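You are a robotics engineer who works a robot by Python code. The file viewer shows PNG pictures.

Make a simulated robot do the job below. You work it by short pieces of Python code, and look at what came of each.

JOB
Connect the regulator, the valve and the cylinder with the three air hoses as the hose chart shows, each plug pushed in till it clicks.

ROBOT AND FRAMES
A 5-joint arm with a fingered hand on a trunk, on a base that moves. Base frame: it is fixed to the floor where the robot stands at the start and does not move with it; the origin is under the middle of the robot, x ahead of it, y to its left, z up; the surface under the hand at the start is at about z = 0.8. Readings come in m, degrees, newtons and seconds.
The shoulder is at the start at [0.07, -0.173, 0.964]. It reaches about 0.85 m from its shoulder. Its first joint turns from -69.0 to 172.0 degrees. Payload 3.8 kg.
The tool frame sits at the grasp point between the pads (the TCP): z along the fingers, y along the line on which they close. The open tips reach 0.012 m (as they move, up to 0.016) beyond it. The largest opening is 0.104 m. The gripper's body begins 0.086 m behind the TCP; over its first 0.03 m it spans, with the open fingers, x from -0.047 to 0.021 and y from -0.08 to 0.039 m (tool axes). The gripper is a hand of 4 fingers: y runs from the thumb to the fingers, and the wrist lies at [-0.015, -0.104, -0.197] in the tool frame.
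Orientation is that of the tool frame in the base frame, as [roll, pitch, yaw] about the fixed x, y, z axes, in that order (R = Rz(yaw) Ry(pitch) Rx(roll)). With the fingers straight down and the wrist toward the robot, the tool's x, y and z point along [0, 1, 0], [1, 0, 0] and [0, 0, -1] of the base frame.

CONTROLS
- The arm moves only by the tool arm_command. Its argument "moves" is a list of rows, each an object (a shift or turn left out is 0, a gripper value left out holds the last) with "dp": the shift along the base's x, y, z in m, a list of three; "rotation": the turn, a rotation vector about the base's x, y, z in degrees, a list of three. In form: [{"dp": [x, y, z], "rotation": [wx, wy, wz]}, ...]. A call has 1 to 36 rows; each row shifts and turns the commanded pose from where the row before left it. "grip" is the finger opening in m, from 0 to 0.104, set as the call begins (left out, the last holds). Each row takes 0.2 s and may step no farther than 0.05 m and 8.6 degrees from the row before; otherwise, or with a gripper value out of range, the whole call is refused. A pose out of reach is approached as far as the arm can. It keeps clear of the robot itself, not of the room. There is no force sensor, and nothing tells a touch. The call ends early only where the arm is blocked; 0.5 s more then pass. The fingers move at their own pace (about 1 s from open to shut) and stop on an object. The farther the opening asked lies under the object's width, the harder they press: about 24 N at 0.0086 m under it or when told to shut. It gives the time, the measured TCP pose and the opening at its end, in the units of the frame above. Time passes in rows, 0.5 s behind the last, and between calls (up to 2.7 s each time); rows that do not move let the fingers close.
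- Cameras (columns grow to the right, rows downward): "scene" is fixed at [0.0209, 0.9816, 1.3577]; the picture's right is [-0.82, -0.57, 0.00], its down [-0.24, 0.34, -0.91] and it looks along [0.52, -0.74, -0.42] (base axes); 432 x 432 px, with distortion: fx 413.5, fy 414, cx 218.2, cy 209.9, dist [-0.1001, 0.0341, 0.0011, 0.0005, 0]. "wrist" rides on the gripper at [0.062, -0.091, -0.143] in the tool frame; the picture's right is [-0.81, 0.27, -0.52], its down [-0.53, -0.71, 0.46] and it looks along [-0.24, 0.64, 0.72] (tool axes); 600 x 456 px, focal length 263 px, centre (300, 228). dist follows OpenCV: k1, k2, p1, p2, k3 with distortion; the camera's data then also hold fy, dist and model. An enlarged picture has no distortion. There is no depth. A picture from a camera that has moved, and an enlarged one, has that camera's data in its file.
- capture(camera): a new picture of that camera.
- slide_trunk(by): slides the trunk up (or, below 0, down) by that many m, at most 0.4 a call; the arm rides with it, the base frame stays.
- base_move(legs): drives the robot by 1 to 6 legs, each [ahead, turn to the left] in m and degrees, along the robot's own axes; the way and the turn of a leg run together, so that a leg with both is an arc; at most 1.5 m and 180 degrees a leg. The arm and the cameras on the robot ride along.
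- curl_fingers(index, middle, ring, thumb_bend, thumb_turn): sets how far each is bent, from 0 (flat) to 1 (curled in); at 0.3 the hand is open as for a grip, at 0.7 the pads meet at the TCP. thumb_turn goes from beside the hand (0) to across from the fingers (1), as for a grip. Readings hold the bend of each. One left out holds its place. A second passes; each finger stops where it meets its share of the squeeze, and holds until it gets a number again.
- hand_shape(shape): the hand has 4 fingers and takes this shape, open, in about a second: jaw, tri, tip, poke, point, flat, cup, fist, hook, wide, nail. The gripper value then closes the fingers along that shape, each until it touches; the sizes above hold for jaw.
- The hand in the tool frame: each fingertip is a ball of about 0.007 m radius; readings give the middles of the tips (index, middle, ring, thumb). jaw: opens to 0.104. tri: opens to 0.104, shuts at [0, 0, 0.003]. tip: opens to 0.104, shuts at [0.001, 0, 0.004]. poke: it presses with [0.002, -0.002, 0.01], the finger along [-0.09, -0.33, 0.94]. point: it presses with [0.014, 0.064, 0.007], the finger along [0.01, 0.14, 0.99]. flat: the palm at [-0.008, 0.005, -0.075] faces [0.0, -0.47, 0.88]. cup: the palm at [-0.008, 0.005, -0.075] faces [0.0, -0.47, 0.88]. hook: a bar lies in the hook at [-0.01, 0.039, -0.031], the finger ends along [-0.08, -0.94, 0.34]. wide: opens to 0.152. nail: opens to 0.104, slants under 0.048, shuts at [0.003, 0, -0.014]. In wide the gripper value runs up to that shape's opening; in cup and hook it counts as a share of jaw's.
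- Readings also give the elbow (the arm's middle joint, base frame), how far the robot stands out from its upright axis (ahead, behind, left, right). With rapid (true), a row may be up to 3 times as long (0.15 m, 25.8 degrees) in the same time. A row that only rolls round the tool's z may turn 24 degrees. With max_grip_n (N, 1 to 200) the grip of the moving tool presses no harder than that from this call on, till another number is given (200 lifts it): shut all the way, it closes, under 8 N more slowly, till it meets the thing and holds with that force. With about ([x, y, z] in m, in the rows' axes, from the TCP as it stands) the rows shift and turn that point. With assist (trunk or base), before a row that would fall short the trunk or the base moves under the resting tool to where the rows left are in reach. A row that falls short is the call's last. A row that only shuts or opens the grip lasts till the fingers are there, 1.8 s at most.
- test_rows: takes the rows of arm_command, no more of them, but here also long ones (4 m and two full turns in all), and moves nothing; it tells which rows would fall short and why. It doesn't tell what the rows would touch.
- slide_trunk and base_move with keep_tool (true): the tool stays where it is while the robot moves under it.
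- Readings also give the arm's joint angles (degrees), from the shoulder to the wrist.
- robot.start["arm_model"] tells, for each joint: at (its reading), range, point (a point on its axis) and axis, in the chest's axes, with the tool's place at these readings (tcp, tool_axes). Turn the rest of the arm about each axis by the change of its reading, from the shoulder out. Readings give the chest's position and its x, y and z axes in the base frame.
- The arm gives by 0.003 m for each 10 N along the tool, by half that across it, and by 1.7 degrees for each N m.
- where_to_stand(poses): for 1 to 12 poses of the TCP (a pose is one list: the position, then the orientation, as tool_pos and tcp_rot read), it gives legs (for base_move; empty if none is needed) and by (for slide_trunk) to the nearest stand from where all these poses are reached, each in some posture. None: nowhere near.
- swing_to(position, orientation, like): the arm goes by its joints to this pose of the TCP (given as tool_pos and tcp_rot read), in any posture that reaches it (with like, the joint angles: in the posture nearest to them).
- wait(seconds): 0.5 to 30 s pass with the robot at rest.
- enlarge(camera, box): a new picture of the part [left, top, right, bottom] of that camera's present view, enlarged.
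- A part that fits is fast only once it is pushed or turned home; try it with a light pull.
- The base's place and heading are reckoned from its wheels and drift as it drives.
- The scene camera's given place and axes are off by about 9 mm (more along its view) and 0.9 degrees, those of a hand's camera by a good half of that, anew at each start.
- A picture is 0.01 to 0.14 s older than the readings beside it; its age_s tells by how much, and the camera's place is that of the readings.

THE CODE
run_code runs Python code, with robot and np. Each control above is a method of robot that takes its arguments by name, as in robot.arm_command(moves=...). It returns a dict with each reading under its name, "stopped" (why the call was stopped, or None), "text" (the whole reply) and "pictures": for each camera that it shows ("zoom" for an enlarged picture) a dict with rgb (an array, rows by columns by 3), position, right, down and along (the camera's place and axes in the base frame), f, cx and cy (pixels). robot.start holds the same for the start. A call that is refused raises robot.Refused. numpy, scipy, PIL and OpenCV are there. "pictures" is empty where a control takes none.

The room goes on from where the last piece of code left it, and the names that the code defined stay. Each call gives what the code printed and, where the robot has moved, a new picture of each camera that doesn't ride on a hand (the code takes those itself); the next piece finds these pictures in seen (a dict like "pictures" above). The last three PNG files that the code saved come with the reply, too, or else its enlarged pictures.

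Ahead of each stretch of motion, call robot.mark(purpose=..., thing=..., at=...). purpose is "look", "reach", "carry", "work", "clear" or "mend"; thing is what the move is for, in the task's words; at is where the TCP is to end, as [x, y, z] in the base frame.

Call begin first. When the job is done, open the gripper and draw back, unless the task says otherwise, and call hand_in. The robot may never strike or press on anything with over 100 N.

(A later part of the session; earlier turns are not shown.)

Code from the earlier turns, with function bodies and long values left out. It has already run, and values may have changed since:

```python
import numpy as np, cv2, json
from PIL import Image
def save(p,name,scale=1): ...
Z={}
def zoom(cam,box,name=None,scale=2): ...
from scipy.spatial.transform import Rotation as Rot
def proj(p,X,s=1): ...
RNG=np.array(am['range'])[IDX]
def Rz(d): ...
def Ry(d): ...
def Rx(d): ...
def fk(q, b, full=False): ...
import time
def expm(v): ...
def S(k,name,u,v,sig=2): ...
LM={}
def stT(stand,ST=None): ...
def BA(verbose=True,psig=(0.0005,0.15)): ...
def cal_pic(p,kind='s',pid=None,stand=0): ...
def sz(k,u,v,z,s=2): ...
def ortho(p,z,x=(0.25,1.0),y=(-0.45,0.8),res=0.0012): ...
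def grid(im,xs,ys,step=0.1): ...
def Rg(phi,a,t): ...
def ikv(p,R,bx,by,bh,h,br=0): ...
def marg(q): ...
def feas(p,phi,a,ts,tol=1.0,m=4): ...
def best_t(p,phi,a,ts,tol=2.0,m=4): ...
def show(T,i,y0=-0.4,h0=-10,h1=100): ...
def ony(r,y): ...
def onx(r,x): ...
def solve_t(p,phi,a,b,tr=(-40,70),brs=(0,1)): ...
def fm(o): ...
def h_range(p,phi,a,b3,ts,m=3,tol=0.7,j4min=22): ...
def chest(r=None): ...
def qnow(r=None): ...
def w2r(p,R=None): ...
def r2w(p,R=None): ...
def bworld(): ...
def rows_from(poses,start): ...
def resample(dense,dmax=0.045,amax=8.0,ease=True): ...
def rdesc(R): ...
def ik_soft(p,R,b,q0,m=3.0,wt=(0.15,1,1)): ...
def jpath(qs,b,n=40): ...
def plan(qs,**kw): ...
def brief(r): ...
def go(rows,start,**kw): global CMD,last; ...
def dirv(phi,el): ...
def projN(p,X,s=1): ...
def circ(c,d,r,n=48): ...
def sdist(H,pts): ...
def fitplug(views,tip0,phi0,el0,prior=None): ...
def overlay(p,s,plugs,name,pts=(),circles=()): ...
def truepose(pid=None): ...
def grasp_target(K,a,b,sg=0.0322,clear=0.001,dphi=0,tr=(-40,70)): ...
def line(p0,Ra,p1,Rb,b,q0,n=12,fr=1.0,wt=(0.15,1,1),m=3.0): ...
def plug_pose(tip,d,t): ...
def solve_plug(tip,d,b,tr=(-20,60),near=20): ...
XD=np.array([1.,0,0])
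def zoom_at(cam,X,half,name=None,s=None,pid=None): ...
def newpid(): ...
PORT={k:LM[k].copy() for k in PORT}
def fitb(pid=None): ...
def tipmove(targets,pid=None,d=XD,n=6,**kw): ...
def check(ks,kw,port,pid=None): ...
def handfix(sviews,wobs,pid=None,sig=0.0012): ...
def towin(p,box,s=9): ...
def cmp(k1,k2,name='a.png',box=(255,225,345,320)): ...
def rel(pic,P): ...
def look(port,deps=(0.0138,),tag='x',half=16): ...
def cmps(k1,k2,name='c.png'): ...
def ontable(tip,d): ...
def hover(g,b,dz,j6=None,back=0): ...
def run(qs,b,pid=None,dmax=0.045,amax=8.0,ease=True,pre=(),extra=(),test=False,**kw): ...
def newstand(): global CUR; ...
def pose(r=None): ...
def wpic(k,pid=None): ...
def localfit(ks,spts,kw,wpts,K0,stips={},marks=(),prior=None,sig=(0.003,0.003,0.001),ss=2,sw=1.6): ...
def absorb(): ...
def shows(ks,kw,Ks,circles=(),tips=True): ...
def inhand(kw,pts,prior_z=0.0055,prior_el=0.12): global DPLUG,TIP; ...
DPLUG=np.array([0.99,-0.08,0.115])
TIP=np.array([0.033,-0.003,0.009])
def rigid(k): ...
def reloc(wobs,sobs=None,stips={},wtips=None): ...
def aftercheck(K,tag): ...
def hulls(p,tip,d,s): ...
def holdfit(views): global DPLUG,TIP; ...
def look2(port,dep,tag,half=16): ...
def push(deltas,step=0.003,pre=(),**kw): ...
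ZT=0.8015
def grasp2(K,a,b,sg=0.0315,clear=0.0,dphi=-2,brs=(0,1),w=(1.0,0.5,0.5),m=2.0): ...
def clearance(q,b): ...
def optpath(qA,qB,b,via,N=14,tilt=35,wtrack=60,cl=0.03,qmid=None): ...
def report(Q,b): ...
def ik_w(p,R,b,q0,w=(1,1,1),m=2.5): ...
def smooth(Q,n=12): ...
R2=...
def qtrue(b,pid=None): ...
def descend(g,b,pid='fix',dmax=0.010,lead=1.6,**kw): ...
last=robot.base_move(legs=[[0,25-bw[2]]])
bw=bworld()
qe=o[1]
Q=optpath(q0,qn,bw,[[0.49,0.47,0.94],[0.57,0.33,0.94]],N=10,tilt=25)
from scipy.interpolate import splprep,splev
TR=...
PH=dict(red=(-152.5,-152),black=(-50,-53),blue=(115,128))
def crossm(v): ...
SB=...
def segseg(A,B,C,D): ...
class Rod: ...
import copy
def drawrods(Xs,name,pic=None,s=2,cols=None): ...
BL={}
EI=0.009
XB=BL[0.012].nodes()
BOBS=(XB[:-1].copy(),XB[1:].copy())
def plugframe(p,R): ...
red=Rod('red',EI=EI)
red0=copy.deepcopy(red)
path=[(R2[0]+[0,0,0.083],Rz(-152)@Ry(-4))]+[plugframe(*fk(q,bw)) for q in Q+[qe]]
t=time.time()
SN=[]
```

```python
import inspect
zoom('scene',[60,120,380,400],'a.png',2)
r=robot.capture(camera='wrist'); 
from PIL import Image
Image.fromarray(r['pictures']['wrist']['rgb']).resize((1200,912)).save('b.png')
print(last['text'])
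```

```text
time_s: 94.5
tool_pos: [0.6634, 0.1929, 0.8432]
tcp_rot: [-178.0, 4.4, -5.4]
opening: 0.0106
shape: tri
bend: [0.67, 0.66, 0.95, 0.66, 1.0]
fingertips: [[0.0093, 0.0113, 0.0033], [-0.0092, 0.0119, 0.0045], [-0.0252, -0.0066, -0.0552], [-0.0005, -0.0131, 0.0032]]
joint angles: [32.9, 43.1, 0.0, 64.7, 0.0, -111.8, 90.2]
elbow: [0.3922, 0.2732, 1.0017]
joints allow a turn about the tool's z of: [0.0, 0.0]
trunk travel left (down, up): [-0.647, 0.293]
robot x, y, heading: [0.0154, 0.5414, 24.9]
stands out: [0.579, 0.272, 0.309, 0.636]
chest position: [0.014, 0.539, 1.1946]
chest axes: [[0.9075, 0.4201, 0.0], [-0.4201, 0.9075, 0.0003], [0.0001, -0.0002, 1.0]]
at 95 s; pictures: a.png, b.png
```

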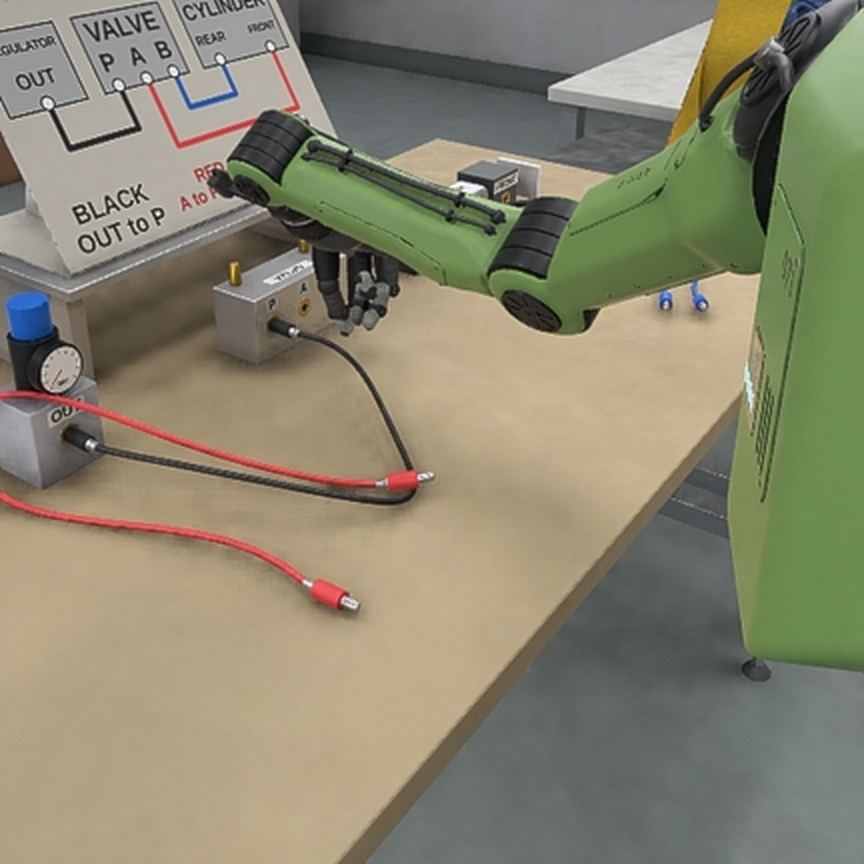

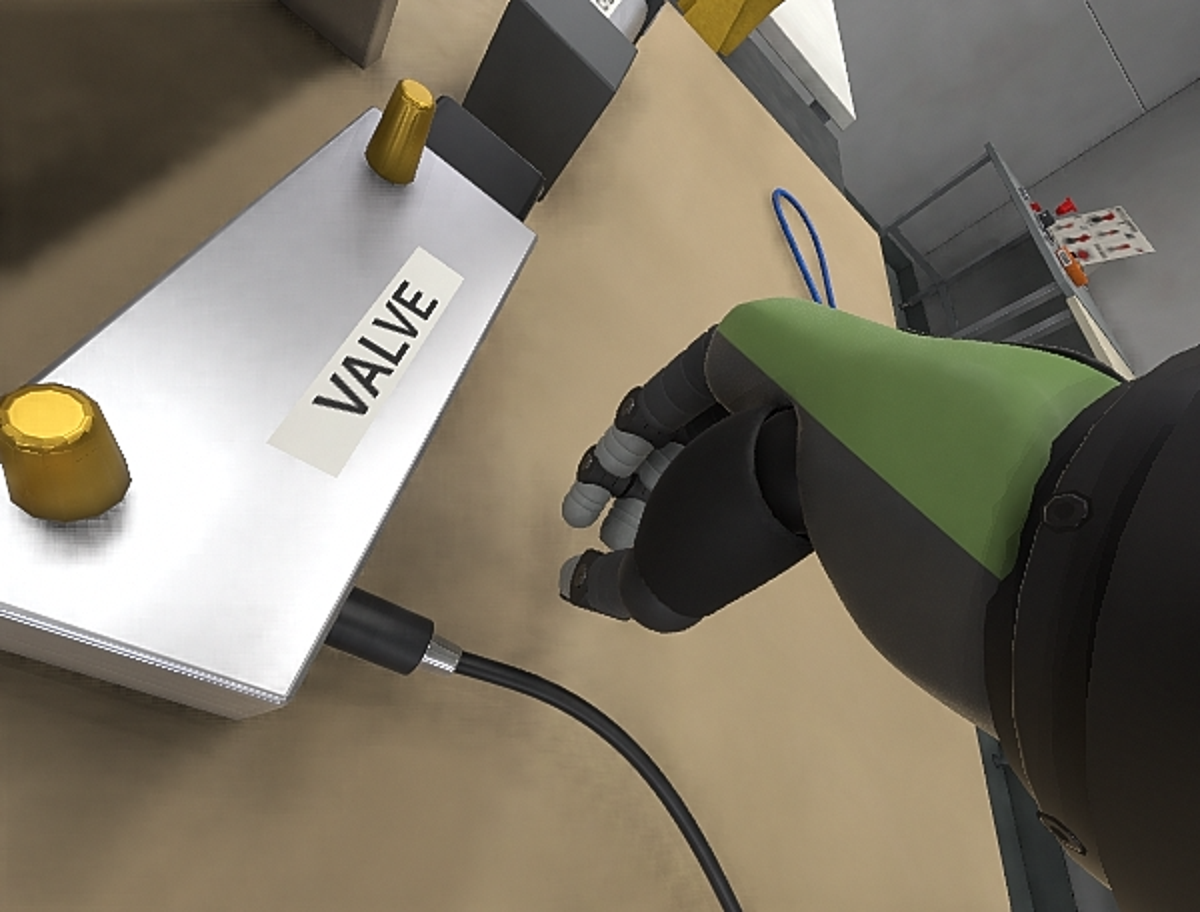

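```python
print(len(SN),type(SN[0]),type(red0)); print(BOBS); 
print(RNG)
zoom('scene',[0,130,270,400],'a.png',2);
```

```text
14 <class 'Rod'> <class 'Rod'>
(array([[0.7332, 0.5127, 0.8408],
       [0.6842, 0.5123, 0.8407],
       [0.6573, 0.5047, 0.838 ],
       [0.6307, 0.4959, 0.836 ],
       [0.6042, 0.4866, 0.8347],
       [0.5779, 0.4768, 0.8336],
       [0.5519, 0.4661, 0.8322],
       [0.5264, 0.4544, 0.8303],
       [0.5014, 0.4419, 0.8274],
       [0.4777, 0.4276, 0.8232],
       [0.4584, 0.4086, 0.8168],
       [0.4493, 0.3838, 0.8091],
       [0.4612, 0.36  , 0.8056],
       [0.4843, 0.3447, 0.8082],
       [0.5087, 0.3317, 0.813 ],
       [0.5325, 0.3176, 0.8179],
       [0.5561, 0.303 , 0.8229],
       [0.5797, 0.2887, 0.8277],
       [0.6041, 0.2754, 0.8322],
       [0.6296, 0.2642, 0.8362],
       [0.6565, 0.2565, 0.8392],
       [0.6845, 0.254 , 0.8408]]), array([[0.6842, 0.5123, 0.8407],
       [0.6573, 0.5047, 0.838 ],
       [0.6307, 0.4959, 0.836 ],
       [0.6042, 0.4866, 0.8347],
       [0.5779, 0.4768, 0.8336],
       [0.5519, 0.4661, 0.8322],
       [0.5264, 0.4544, 0.8303],
       [0.5014, 0.4419, 0.8274],
       [0.4777, 0.4276, 0.8232],
       [0.4584, 0.4086, 0.8168],
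       [0.4493, 0.3838, 0.8091],
       [0.4612, 0.36  , 0.8056],
       [0.4843, 0.3447, 0.8082],
       [0.5087, 0.3317, 0.813 ],
       [0.5325, 0.3176, 0.8179],
       [0.5561, 0.303 , 0.8229],
       [0.5797, 0.2887, 0.8277],
       [0.6041, 0.2754, 0.8322],
       [0.6296, 0.2642, 0.8362],
       [0.6565, 0.2565, 0.8392],
       [0.6845, 0.254 , 0.8408],
       [0.7334, 0.2536, 0.8411]]))
[[ -66.  170.]
 [ -23.  147.]
 [   2.  144.]
 [-115.  115.]
 [-172.  172.]]
at 95 s; pictures: a.png
```

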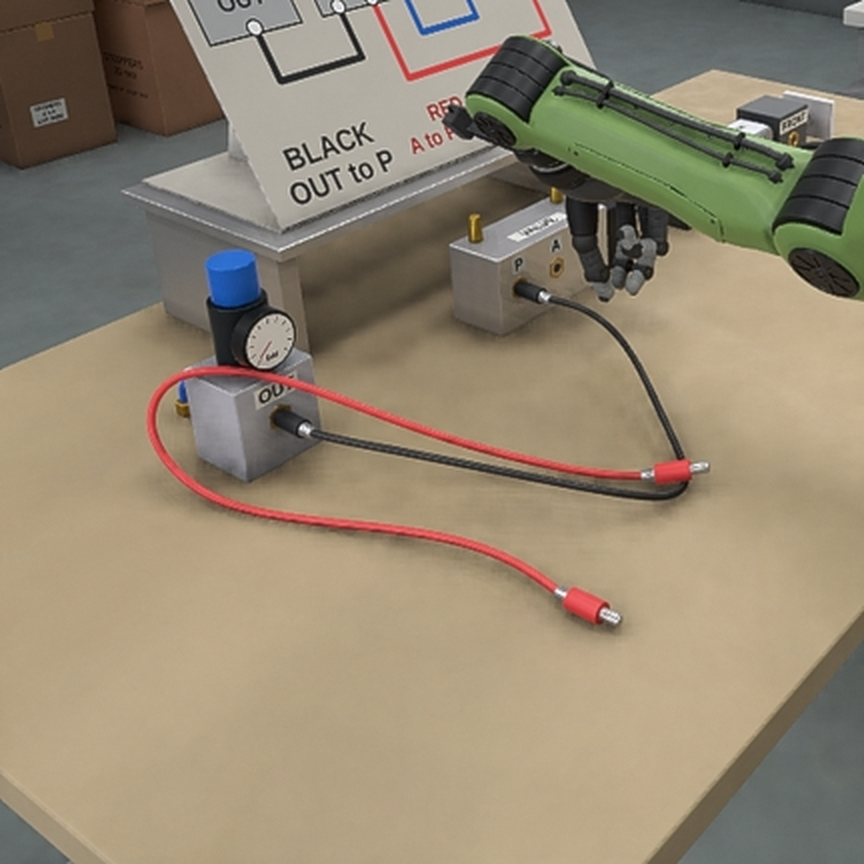

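```python
import copy,time
outs=[]
t0=time.time()
REL={}
for k in (5,6,7):
    r=copy.deepcopy(SN[k]); r.hold.pop(1)
    for i in range(60): r.step()
    REL[k]=r
    outs.append(r.nodes()); print(k,[ (r.plug(e)[0].round(3), np.round(rdesc(r.plug(e)[1])[:2],0)) for e in (0,1)],time.time()-t0)
pic=cal_pic(zoom('scene',[0,130,270,400]))
drawrods(outs,'a.png',pic)
```

```text
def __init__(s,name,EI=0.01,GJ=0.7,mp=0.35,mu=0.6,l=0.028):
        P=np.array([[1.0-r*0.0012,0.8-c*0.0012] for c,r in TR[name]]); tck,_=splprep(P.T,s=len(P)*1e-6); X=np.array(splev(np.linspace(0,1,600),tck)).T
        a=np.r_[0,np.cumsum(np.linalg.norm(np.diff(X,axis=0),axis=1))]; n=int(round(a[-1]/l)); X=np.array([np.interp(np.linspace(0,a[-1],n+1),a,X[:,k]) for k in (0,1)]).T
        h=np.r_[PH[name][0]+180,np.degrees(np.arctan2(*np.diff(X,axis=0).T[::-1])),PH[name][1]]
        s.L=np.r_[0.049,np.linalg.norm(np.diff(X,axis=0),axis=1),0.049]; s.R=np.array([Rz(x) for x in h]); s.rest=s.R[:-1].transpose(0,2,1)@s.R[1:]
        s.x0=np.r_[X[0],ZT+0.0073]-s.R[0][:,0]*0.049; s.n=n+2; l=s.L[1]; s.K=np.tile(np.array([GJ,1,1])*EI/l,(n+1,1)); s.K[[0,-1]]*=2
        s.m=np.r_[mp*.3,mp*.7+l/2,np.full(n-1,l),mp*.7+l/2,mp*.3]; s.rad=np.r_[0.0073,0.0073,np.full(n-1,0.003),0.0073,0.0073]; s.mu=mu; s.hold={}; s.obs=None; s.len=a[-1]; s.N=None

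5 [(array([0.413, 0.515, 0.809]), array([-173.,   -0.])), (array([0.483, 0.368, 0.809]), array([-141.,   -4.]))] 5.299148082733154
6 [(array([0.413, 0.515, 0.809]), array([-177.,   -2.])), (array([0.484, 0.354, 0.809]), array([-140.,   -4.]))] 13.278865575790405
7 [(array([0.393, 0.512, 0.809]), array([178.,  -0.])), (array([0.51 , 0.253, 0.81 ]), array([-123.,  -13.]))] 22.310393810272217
at 95 s; pictures: a.png
```

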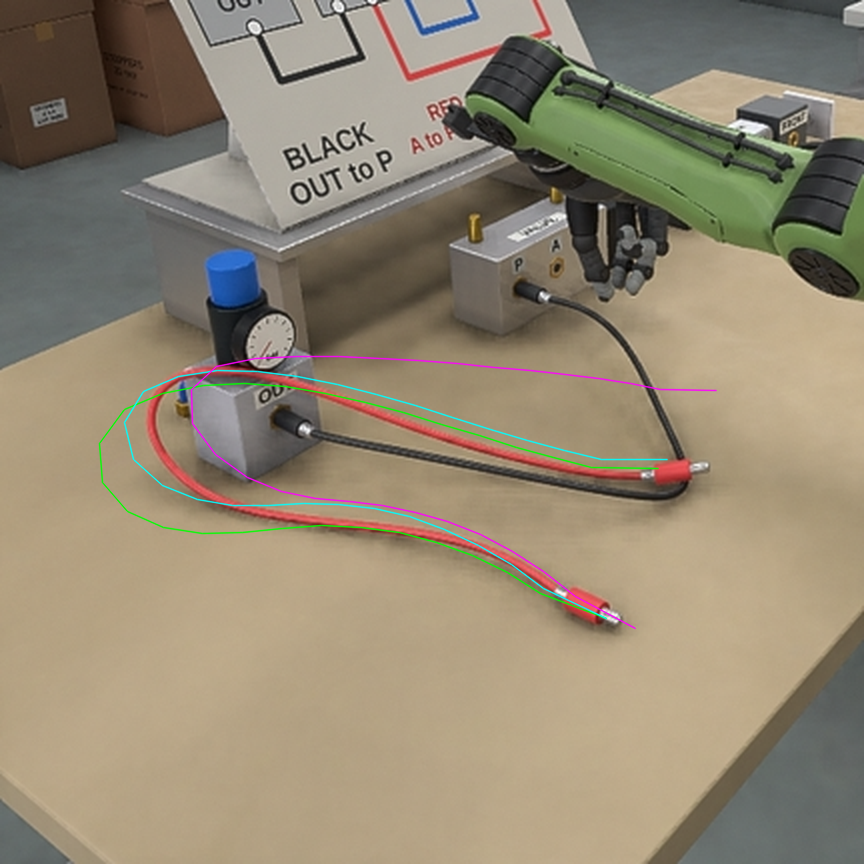

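```python
Z['r2']=zoom('scene',[195,262,225,292],'a.png',2)
Z['r1']=zoom('scene',[167,304,197,334],'b.png',2)
Z['rg']=zoom('scene',[40,200,110,270],'c.png',2)
print(SB)
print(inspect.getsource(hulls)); print(ontable if 'ontable' in globals() else None); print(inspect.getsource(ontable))
```

```text
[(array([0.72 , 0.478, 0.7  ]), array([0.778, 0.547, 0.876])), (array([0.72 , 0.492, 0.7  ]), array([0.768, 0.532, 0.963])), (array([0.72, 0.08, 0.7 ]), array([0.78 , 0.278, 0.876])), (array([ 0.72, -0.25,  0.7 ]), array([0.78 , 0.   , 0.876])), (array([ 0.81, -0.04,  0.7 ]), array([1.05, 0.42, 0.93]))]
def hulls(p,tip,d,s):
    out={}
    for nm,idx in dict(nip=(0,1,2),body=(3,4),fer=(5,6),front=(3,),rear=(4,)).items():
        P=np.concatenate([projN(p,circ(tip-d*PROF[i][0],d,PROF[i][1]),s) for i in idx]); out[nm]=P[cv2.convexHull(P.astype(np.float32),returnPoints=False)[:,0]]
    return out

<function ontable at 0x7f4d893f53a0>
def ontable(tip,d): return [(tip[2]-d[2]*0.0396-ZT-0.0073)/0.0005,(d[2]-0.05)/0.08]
at 95 s; pictures: a.png, b.png, c.png
```

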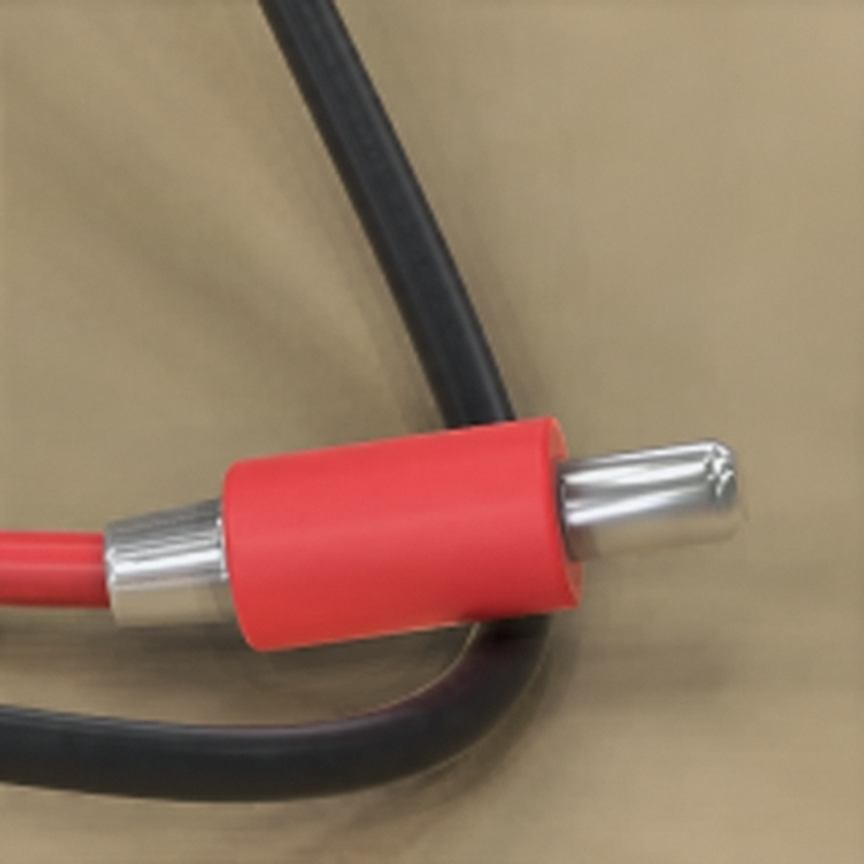

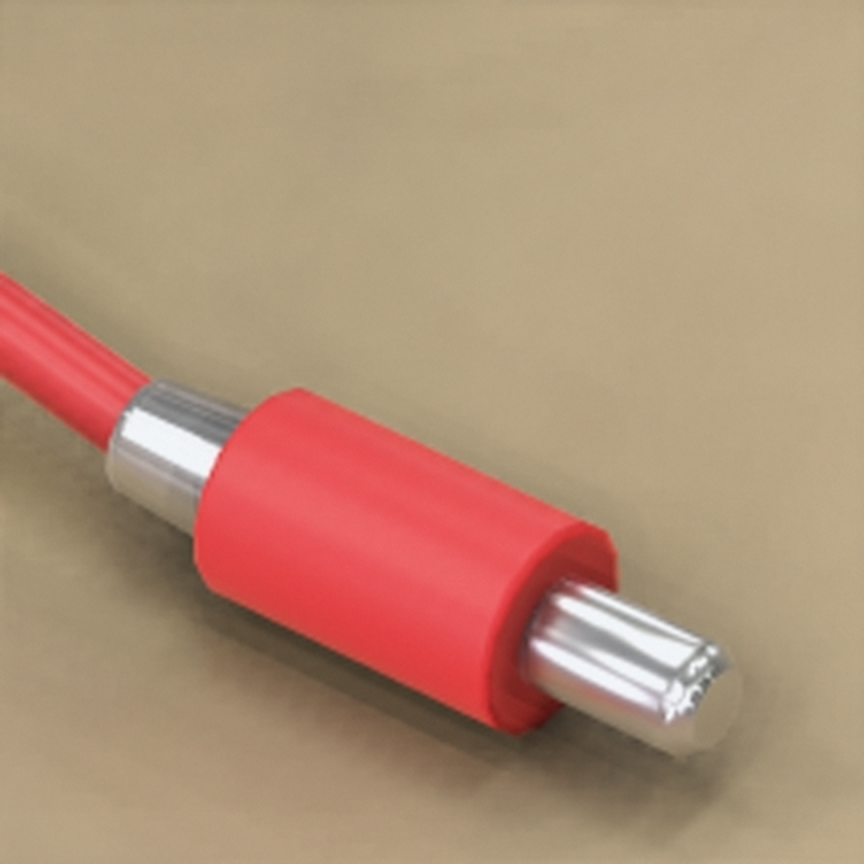

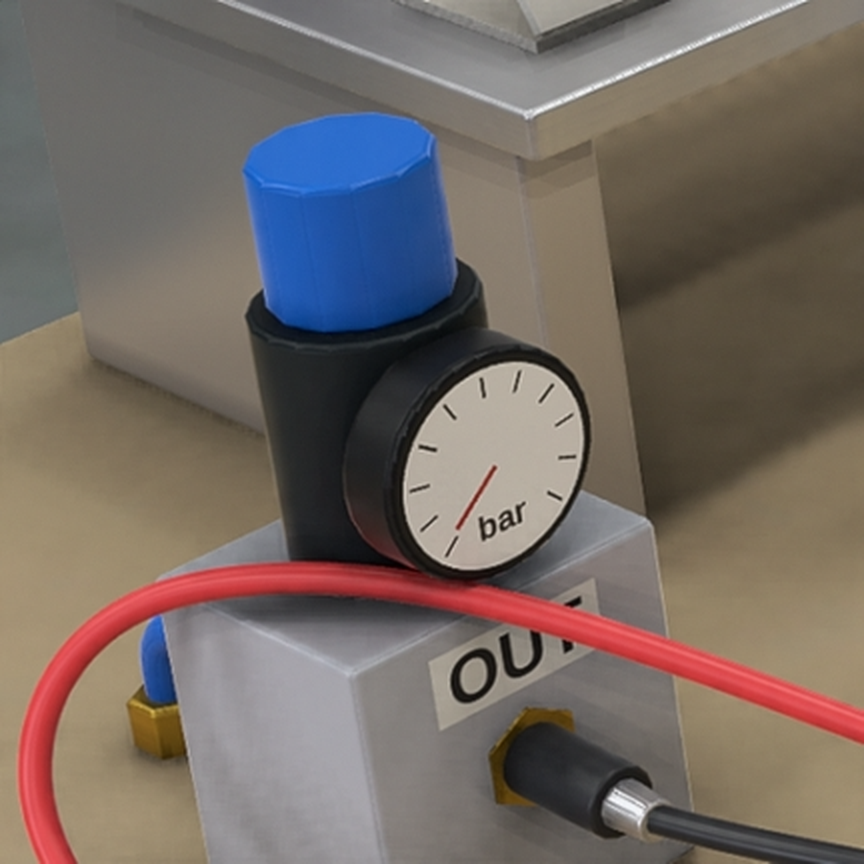

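```python
p2=dict(body=[(300,452),(400,437),(500,424),(300,643),(400,630),(520,614)],front=[(563,440),(582,580)],rear=[(224,490),(224,540),(238,625)],nip=[(600,457),(690,442),(738,480),(620,552),(700,543)],fer=[(150,513),(200,502),(150,626),(105,570)])
p1=dict(body=[(350,408),(450,457),(560,511),(260,615),(350,657),(450,705)],front=[(615,560),(490,690),(510,580)],rear=[(196,520),(220,455),(270,402)],nip=[(620,599),(700,637),(560,699),(640,739),(742,700)],fer=[(190,389),(150,510),(110,440)])
for zz in (0.813,0.818,0.823):
    K2=fitplug([(cal_pic(Z['r2']),2,p2)],[0.445,0.35,0.82],-145,5,prior=lambda tip,d:[(tip[2]-d[2]*0.018-zz)/0.0003])
K2=fitplug([(cal_pic(Z['r2']),2,p2)],[0.445,0.35,0.82],-145,5,prior=lambda tip,d:[(tip[2]-d[2]*0.018-0.816)/0.002])
K1=fitplug([(cal_pic(Z['r1']),2,p1)],[0.405,0.51,0.81],180,0,prior=ontable)
overlay(cal_pic(Z['r2']),2,[K2],'a.png'); overlay(cal_pic(Z['r1']),2,[K1],'b.png')
```

```text
tip [0.4476 0.3539 0.8169] phi,el [-148.2975   12.2463] sd [0.39 0.74 0.53 2.22 1.45] rms mm 0.18
tip [0.4436 0.3593 0.8215] phi,el [-146.8731   11.3194] sd [0.37 0.66 0.48 1.92 1.29] rms mm 0.14
tip [0.4396 0.3645 0.8262] phi,el [-145.1563   10.1762] sd [0.36 0.57 0.44 1.59 1.1 ] rms mm 0.17
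tip [0.4448 0.3577 0.8201] phi,el [-147.3664   11.6427] sd [1.51 2.05 1.77 2.1  1.39] rms mm 0.15
tip [0.4042 0.5124 0.8085] phi,el [181.9145  -0.4942] sd [0.53 0.83 0.96 0.98 1.13] rms mm 0.26
at 95 s; pictures: a.png, b.png
```

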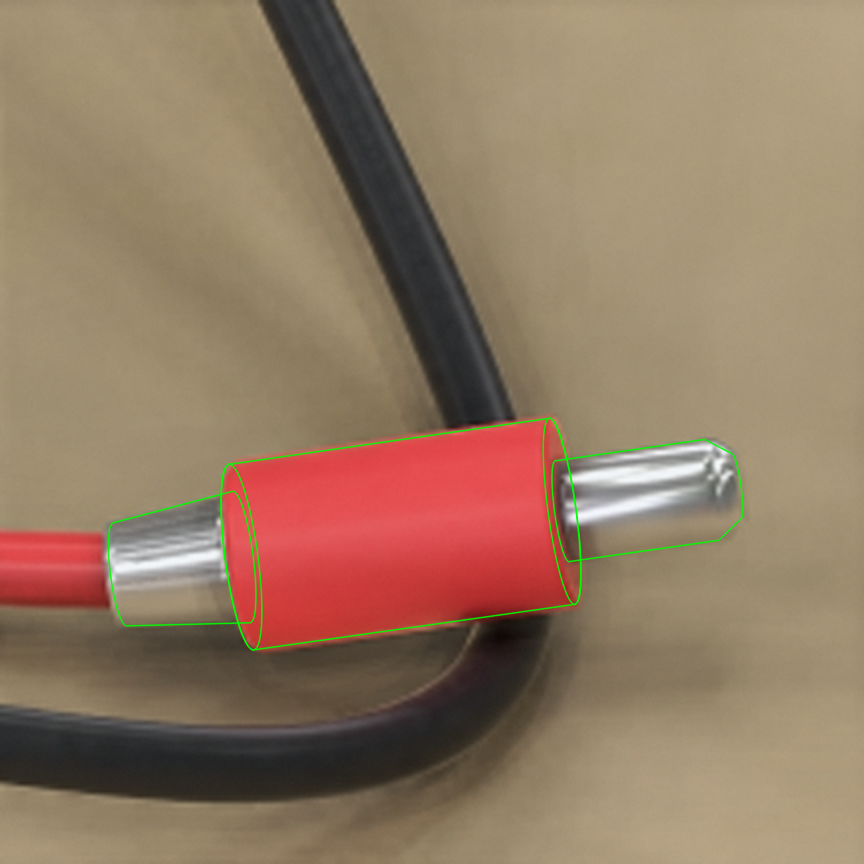

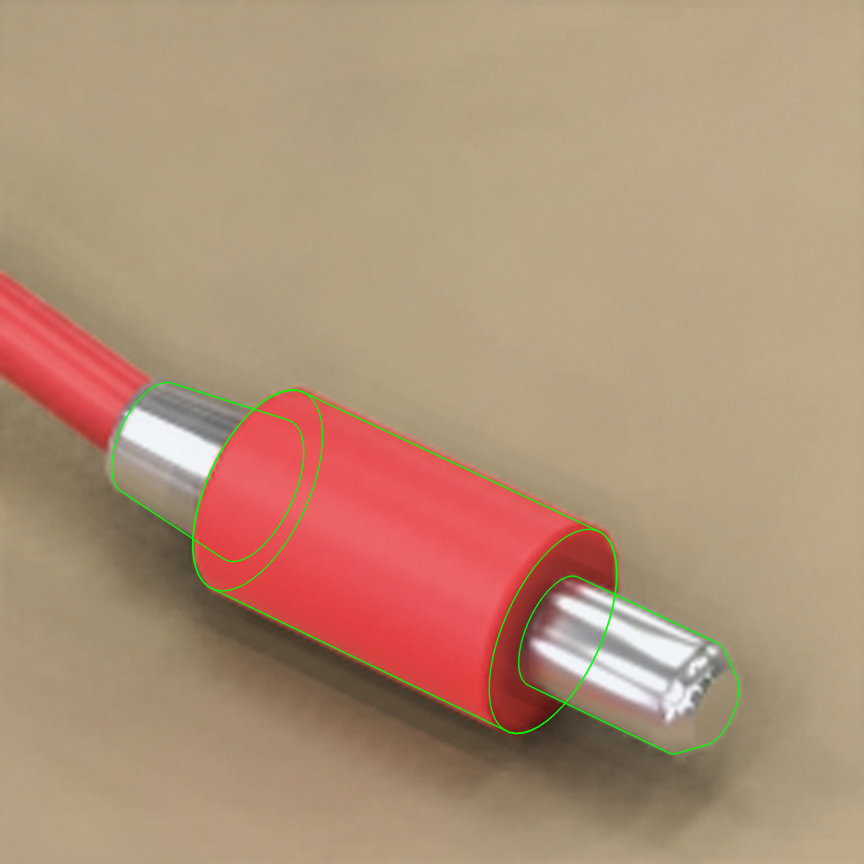

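```python
import os; print(os.cpu_count())
def align(R,d):
    a=np.cross(R[:,0],d); ang=np.arctan2(np.linalg.norm(a),R[:,0]@d); return expm(a/(np.linalg.norm(a)+1e-12)*ang)@R
SB.append((np.array([0.713,0.499,0.886]),np.array([0.735,0.526,0.925])))
r=copy.deepcopy(REL[6])
r.follow(1,[(K2[0],align(r.plug(1)[1],K2[1]))]); r.follow(0,[(K1[0],align(r.plug(0)[1],K1[1]))])
for i in range(20): r.step()
print(r.moment(0)/0.009,r.moment(1)/0.009)
r.hold.pop(0)
for i in range(15): r.step()
RNOW=r
print([ (r.plug(e)[0].round(3), np.round(rdesc(r.plug(e)[1])[:2],0)) for e in (0,1)]); print(r.moment(1)/0.009)
drawrods([r.nodes()],'a.png',pic); print(r.nodes().round(3))
```

```text
2
[0.4039 1.0553 0.5185] [ 0.2978  1.3282 -3.5792]
[(array([0.404, 0.511, 0.809]), array([-176.,   -0.])), (array([0.445, 0.358, 0.82 ]), array([-147.,   12.]))]
[ 0.3197  1.3452 -3.5948]
[[0.404 0.511 0.809]
 [0.452 0.515 0.809]
 [0.48  0.513 0.813]
 [0.508 0.515 0.816]
 [0.536 0.518 0.817]
 [0.564 0.524 0.817]
 [0.591 0.532 0.816]
 [0.617 0.542 0.813]
 [0.642 0.553 0.81 ]
 [0.667 0.566 0.806]
 [0.692 0.578 0.804]
 [0.718 0.588 0.808]
 [0.744 0.594 0.818]
 [0.764 0.593 0.837]
 [0.771 0.581 0.861]
 [0.759 0.563 0.878]
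 [0.737 0.545 0.882]
 [0.714 0.529 0.88 ]
 [0.692 0.513 0.875]
 [0.669 0.498 0.867]
 [0.647 0.484 0.858]
 [0.625 0.469 0.848]
 [0.602 0.455 0.839]
 [0.58  0.441 0.83 ]
 [0.557 0.427 0.822]
 [0.533 0.412 0.816]
 [0.509 0.398 0.812]
 [0.485 0.384 0.81 ]
 [0.445 0.358 0.82 ]]
at 95 s; pictures: a.png
```

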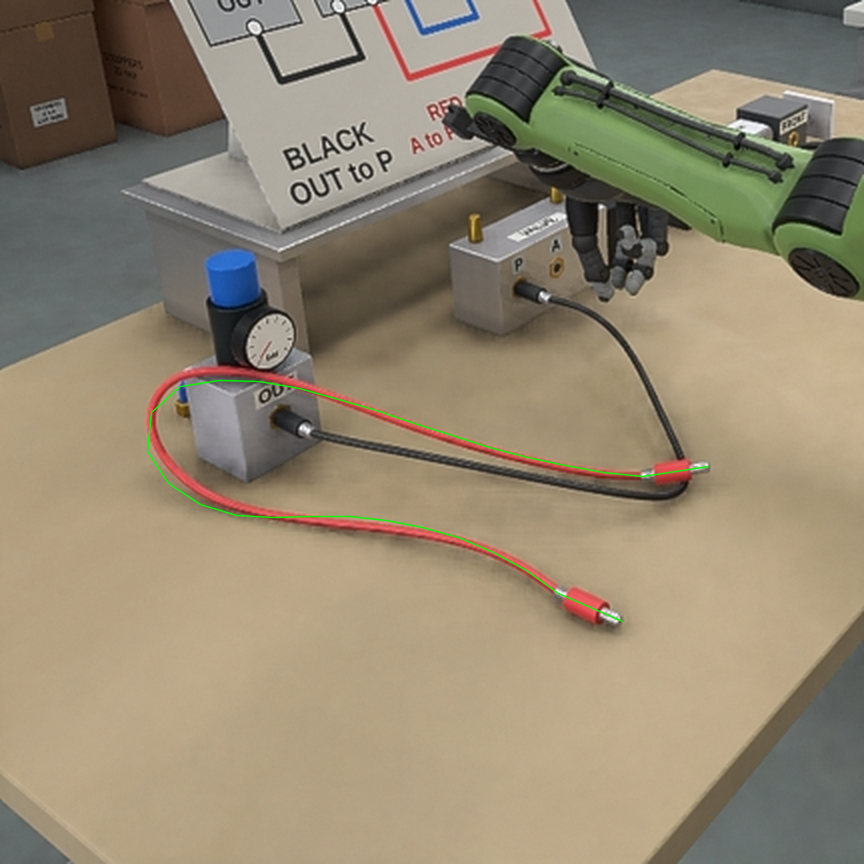

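```python
def G(phi,el,t=0): return Rz(phi)@Ry(-el)@Rx(t)
def simpath(r0,e,W,n=4,ds=0.012,da=5.,verbose=True):
    """W rows: tip xyz, heading (unwrapped), el, roll; first row = present"""
    r=copy.deepcopy(r0); W=np.array(W,float); R0=r.plug(e)[1]; A=G(*W[0,3:]).T@R0; log=[r.nodes()]; M=[]
    for a,b in zip(W[:-1],W[1:]):
        for f in np.arange(1,n+1)/n:
            w=a+(b-a)*f; r.follow(e,[(w[:3],G(*w[3:])@A)],ds=ds,da=da); log.append(r.nodes())
            m=r.moment(e)/0.009; k=-1 if e else 1; mw=G(*w[3:]).T@r.R[k]@m; M.append(np.r_[w,mw,np.linalg.norm(m)])
    M=np.array(M)
    if verbose:
        for m in M[n//2-1::max(1,n//2)]: print(m[:3].round(2),m[3:6].round(0),'M',m[6:].round(0))
    o=1-e; print('max',M[:,-1].max().round(1),'other end',r.plug(o)[0].round(3),np.round(rdesc(r.plug(o)[1])[:2],0))
    return r,log,M
def plotlog(logs,name,extra=()):
    im=np.full((620,1300,3),255,np.uint8)
    T=lambda X:np.array([(0.8-X[:,1])*560,(0.95-X[:,0])*560+20]).T.astype(np.int32)
    Sd=lambda X:np.array([(X[:,0]-0.2)*560+800,(1.5-X[:,2])*560+20]).T.astype(np.int32)
    for lo,hi in SB:
        P=np.array([lo,hi]); P[:,2]=np.maximum(P[:,2],ZT)
        for F in (T,Sd): a,b=F(P); cv2.rectangle(im,tuple(map(int,a)),tuple(map(int,b)),(150,150,150),1)
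    cv2.polylines(im,[T(np.array([[0.288,0.785,0],[0.288,-0.5,0]])),Sd(np.array([[0.288,0,ZT],[1,0,ZT]]))],False,(120,90,0),1)
    for X in [np.vstack([BOBS[0],BOBS[1][-1:]])]+list(extra):
        for F in (T,Sd): cv2.polylines(im,[F(X)],False,(0,0,0),2,cv2.LINE_AA)
    for i,X in enumerate(logs):
        c=cv2.applyColorMap(np.uint8([[255*i/max(1,len(logs)-1)]]),cv2.COLORMAP_JET)[0,0][::-1].tolist()
        for F in (T,Sd):
            P=F(X); cv2.polylines(im,[P],False,c,2 if i==len(logs)-1 else 1,cv2.LINE_AA); cv2.circle(im,tuple(map(int,P[-1])),4,c,-1); cv2.circle(im,tuple(map(int,P[0])),4,c,1)
    Image.fromarray(im).save(name)
W0=[*K2[0],213,11.6,0]; WA=[0.68,0.2037,0.841,0,0,0]
t0=time.time()
r,log,M=simpath(RNOW,1,[W0,[0.42,0.36,0.90,213,20,0],[0.44,0.38,1.25,190,35,0],[0.50,0.36,1.28,100,35,0],[0.55,0.28,1.25,10,35,0],[0.62,0.2,1.0,0,20,0],WA])
plotlog(log[::2],'a.png'); print(time.time()-t0)
```

```text
[0.43 0.36 0.86] [213.  16.   0.] M [ 0. -3. -1.  3.]
[0.42 0.36 0.9 ] [213.  20.   0.] M [ 0. -2. -0.  2.]
[0.43 0.37 1.08] [202.  28.   0.] M [-0.  4. -3.  4.]
[0.44 0.38 1.25] [190.  35.   0.] M [ 0.  6. -0.  6.]
[0.47 0.37 1.27] [145.  35.   0.] M [-0.  9. -2.  9.]
[0.5  0.36 1.28] [100.  35.   0.] M [-0.  9. -1.  9.]
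[0.52 0.32 1.27] [55. 35.  0.] M [-0.  8. -1.  8.]
[0.55 0.28 1.25] [10. 35.  0.] M [-1.  7. -2.  7.]
[0.58 0.24 1.12] [ 5. 28.  0.] M [-1.  7. -2.  7.]
[0.62 0.2  1.  ] [ 0. 20.  0.] M [1. 1. 2. 3.]
[0.65 0.2  0.92] [ 0. 10.  0.] M [2. 0. 4. 4.]
[0.68 0.2  0.84] [0. 0. 0.] M [ 3. -0.  3.  4.]
max 9.5 other end [0.351 0.493 0.809] [100.   0.]
12.760672807693481
at 95 s; pictures: a.png
```

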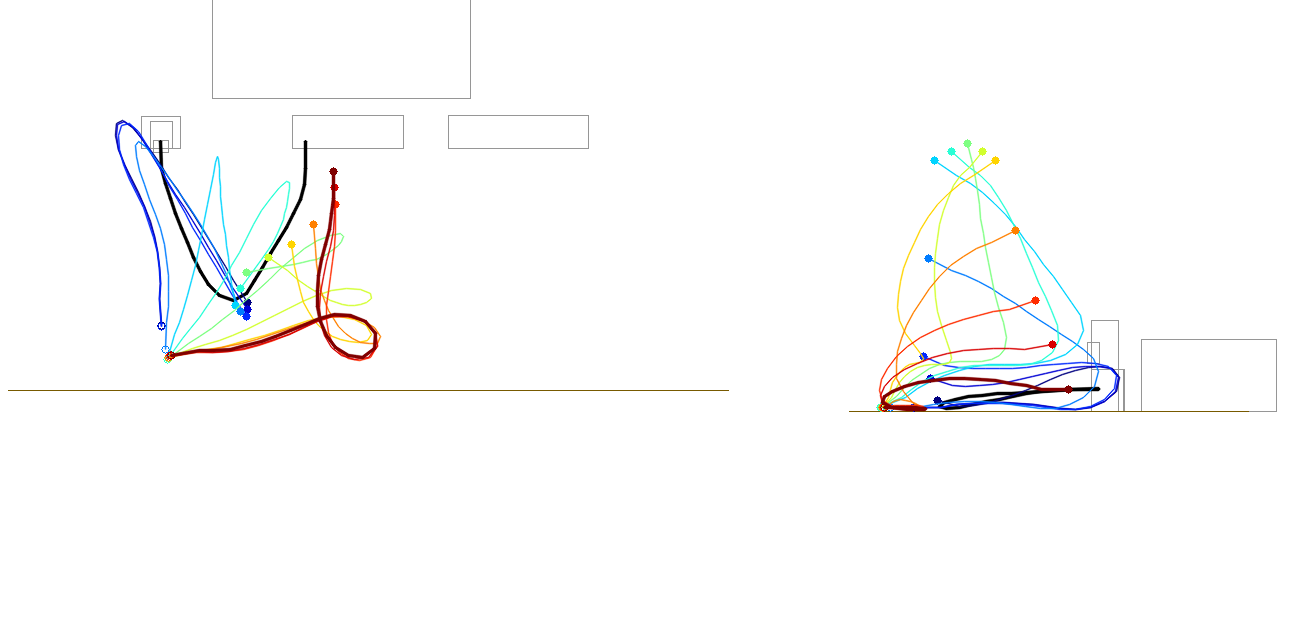

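```python
WF=[0.68,-0.2156,0.841,0,0,0]
t0=time.time()
rA,log,M=simpath(RNOW,1,[W0,[0.42,0.36,0.90,213,20,0],[0.44,0.36,1.35,190,35,0],[0.50,0.30,1.45,100,35,0],[0.55,0.2,1.45,0,35,0],[0.62,0.2,1.0,0,20,0],WA])
plotlog(log[::2],'a.png'); 
rB,log,M=simpath(RNOW,1,[W0,[0.42,0.36,0.90,213,20,0],[0.44,0.36,1.2,190,35,0],[0.50,0.2,1.25,100,35,0],[0.58,-0.05,1.2,20,35,0],[0.64,-0.2,1.0,0,20,0],WF])
blue0=Rod('blue',0.009)
plotlog(log[::2],'b.png',[blue0.nodes()]); print(time.time()-t0)
```

```text
[0.43 0.36 0.86] [213.  16.   0.] M [ 0. -3. -1.  3.]
[0.42 0.36 0.9 ] [213.  20.   0.] M [ 0. -2. -0.  2.]
[0.43 0.36 1.12] [202.  28.   0.] M [-0.  4. -3.  5.]
[0.44 0.36 1.35] [190.  35.   0.] M [ 0.  8. -0.  8.]
[0.47 0.33 1.4 ] [145.  35.   0.] M [-0. 10. -2. 11.]
[0.5  0.3  1.45] [100.  35.   0.] M [-0. 11. -1. 11.]
[0.52 0.25 1.45] [50. 35.  0.] M [-0. 10. -1. 10.]
[0.55 0.2  1.45] [ 0. 35.  0.] M [-0.  8. -1.  9.]
[0.58 0.2  1.23] [ 0. 28.  0.] M [-0.  4. -3.  5.]
[0.62 0.2  1.  ] [ 0. 20.  0.] M [ 0.  3. -6.  7.]
[0.65 0.2  0.92] [ 0. 10.  0.] M [ 1.  2. -6.  6.]
[0.68 0.2  0.84] [0. 0. 0.] M [ 0.  0. -6.  6.]
max 10.6 other end [0.479 0.339 0.809] [75. -0.]
[0.43 0.36 0.86] [213.  16.   0.] M [ 0. -3. -1.  3.]
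[0.42 0.36 0.9 ] [213.  20.   0.] M [ 0. -2. -0.  2.]
[0.43 0.36 1.05] [202.  28.   0.] M [-0.  3. -3.  4.]
[0.44 0.36 1.2 ] [190.  35.   0.] M [ 0.  6. -1.  6.]
[0.47 0.28 1.23] [145.  35.   0.] M [-0. 10. -3. 10.]
[0.5  0.2  1.25] [100.  35.   0.] M [-0. 11. -1. 11.]
[0.54 0.08 1.23] [60. 35.  0.] M [-0. 10.  1. 10.]
[ 0.58 -0.05  1.2 ] [20. 35.  0.] M [-1.  8.  2.  8.]
[ 0.61 -0.12  1.1 ] [10. 28.  0.] M [-0.  4.  4.  6.]
[ 0.64 -0.2   1.  ] [ 0. 20.  0.] M [ 0. -1.  7.  7.]
[ 0.66 -0.21  0.92] [ 0. 10.  0.] M [ 0. -4.  8.  8.]
[ 0.68 -0.22  0.84] [0. 0. 0.] M [ 0. -4.  8.  9.]
max 11.0 other end [0.44  0.256 0.809] [93. -3.]
24.664043426513672
at 95 s; pictures: a.png, b.png
```

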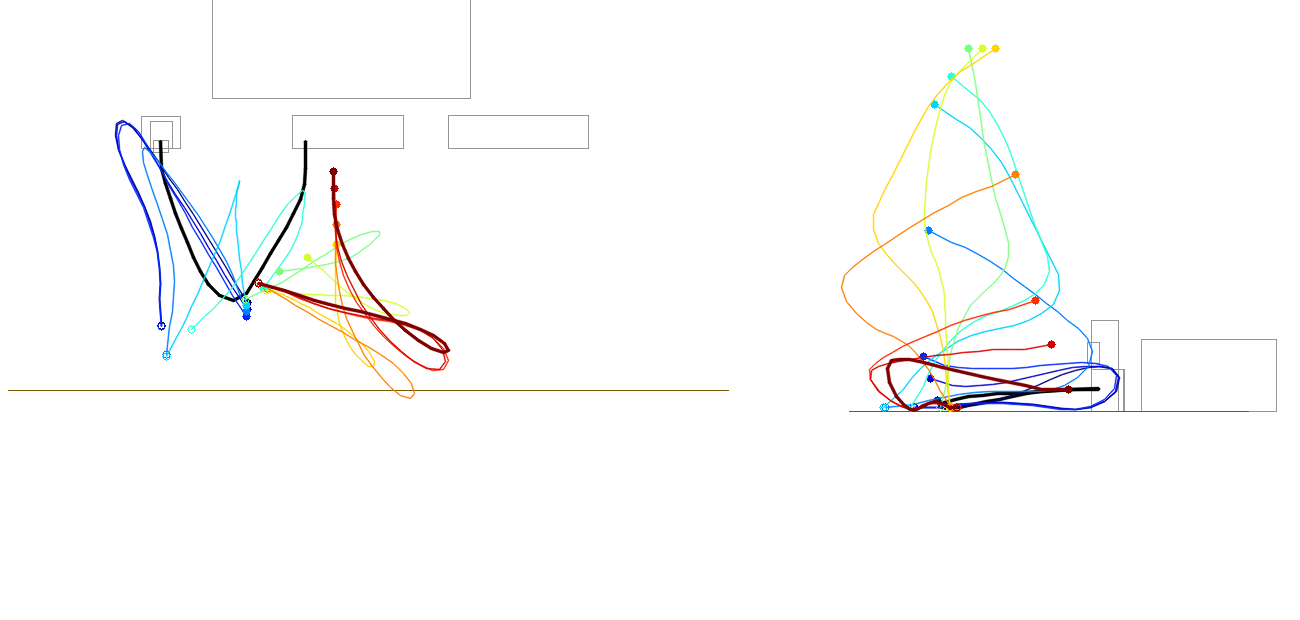

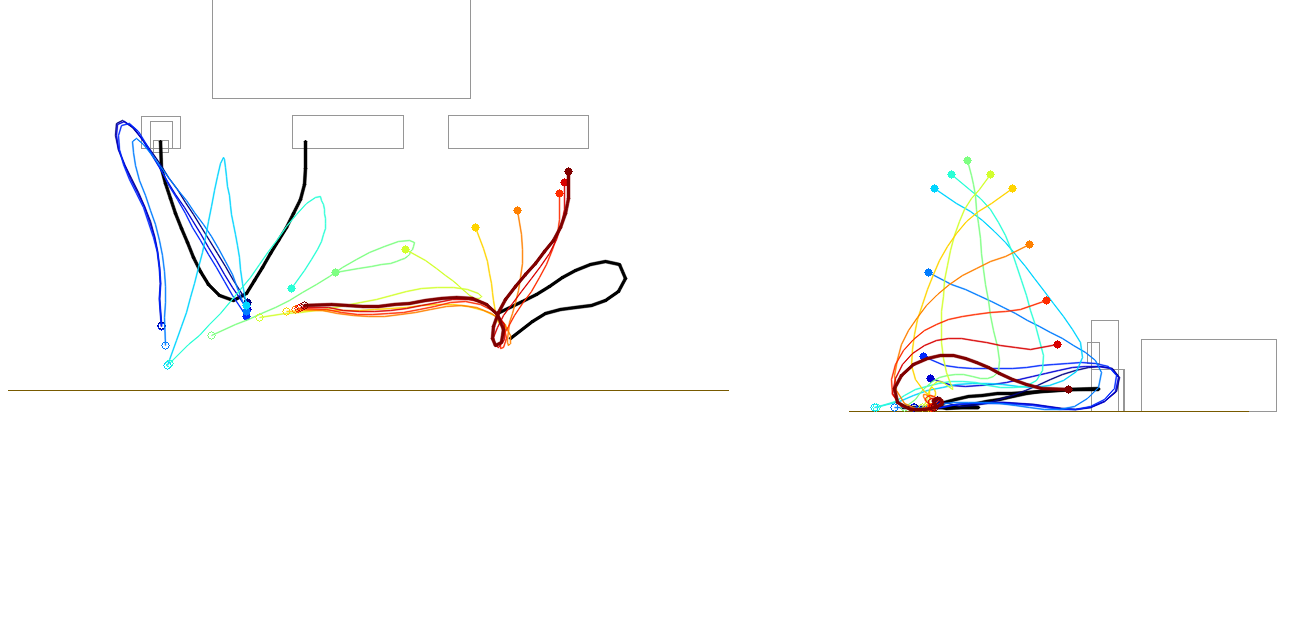

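```python
b=Rod('blue',0.009)
for i in range(10): b.step()
print([ (b.plug(e)[0].round(3), np.round(rdesc(b.plug(e)[1])[:2],0)) for e in (0,1)], LM['b1tip'],LM['b2tip'])
blue0=b
e1=0 if np.linalg.norm(b.plug(0)[0]-LM['b1tip'])<np.linalg.norm(b.plug(1)[0]-LM['b1tip']) else 1; print(e1)
def cur(r,e,unw=0):
    p,R=r.plug(e); h,el,_=rdesc(R); return [*p,h+unw,el,0]
WR=[0.68,-0.036,0.841,0,0,0]; WR2=[0.734,-0.036,0.841,0,0,0]
w=cur(b,e1)
b1,log,M=simpath(b,e1,[w,[w[0],w[1]+0.01,0.87,w[3],10,0],[0.50,-0.01,0.92,65,15,0],[0.60,-0.02,0.89,20,10,0],WR,WR2])
plotlog(log[::2],'a.png')
W1=cur(RNOW,0,360); print(W1)
r=copy.deepcopy(RNOW); r.hold.pop(1)
for i in range(5): r.step()
RNOW1=r
rD,log,M=simpath(RNOW1,0,[W1,[0.40,0.51,0.90,182,20,0],[0.44,0.48,1.2,160,35,0],[0.50,0.25,1.25,90,35,0],[0.58,-0.05,1.2,20,35,0],[0.64,-0.2,1.0,0,20,0],WF])
plotlog(log[::2],'b.png')
```

```text
[(array([ 0.426, -0.089,  0.809]), array([115.,   1.])), (array([ 0.382, -0.112,  0.809]), array([128.,   0.]))] [ 0.4234 -0.0803  0.8118] [ 0.3855 -0.0958  0.8178]
0
[ 0.43 -0.08  0.84] [115.   5.   0.] M [-0. -2. -0.  2.]
[ 0.43 -0.08  0.87] [115.  10.   0.] M [-0. -3.  1.  3.]
[ 0.46 -0.04  0.9 ] [90. 12.  0.] M [-1. -4.  3.  5.]
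[ 0.5  -0.01  0.92] [65. 15.  0.] M [-1. -4.  4.  5.]
[ 0.55 -0.02  0.9 ] [42. 12.  0.] M [-0. -4.  4.  6.]
[ 0.6  -0.02  0.89] [20. 10.  0.] M [-0. -4.  6.  7.]
[ 0.64 -0.03  0.87] [10.  5.  0.] M [ 0. -4.  6.  7.]
[ 0.68 -0.04  0.84] [0. 0. 0.] M [ 0. -3.  7.  8.]
[ 0.71 -0.04  0.84] [0. 0. 0.] M [ 0. -3.  6.  7.]
[ 0.73 -0.04  0.84] [0. 0. 0.] M [ 0. -3.  5.  6.]
max 8.0 other end [0.426 0.111 0.809] [128.  -0.]
[np.float64(0.403587929196568), np.float64(0.5114579642277378), np.float64(0.8087044255122888), np.float64(183.70792345952353), np.float64(-0.054048010393008786), 0]
[0.4  0.51 0.85] [183.  10.   0.] M [0. 1. 1. 1.]
[0.4  0.51 0.9 ] [182.  20.   0.] M [0. 1. 1. 2.]
[0.42 0.5  1.05] [171.  28.   0.] M [-0. -3.  4.  5.]
[0.44 0.48 1.2 ] [160.  35.   0.] M [-1. -6.  4.  7.]
[0.47 0.36 1.23] [125.  35.   0.] M [-1. -7.  6.  9.]
[0.5  0.25 1.25] [90. 35.  0.] M [-1. -8.  3.  8.]
[0.54 0.1  1.23] [55. 35.  0.] M [-1. -9. -1.  9.]
[ 0.58 -0.05  1.2 ] [20. 35.  0.] M [-1. -8. -3.  9.]
[ 0.61 -0.12  1.1 ] [10. 28.  0.] M [ 3. -4. -7.  8.]
[ 0.64 -0.2   1.  ] [ 0. 20.  0.] M [  7.   6. -12.  15.]
[ 0.66 -0.21  0.92] [ 0. 10.  0.] M [  8.  11. -11.  18.]
[ 0.68 -0.22  0.84] [0. 0. 0.] M [ 9. 15. -9. 20.]
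max 19.9 other end [0.424 0.266 0.809] [85. -1.]
at 95 s; pictures: a.png, b.png
```

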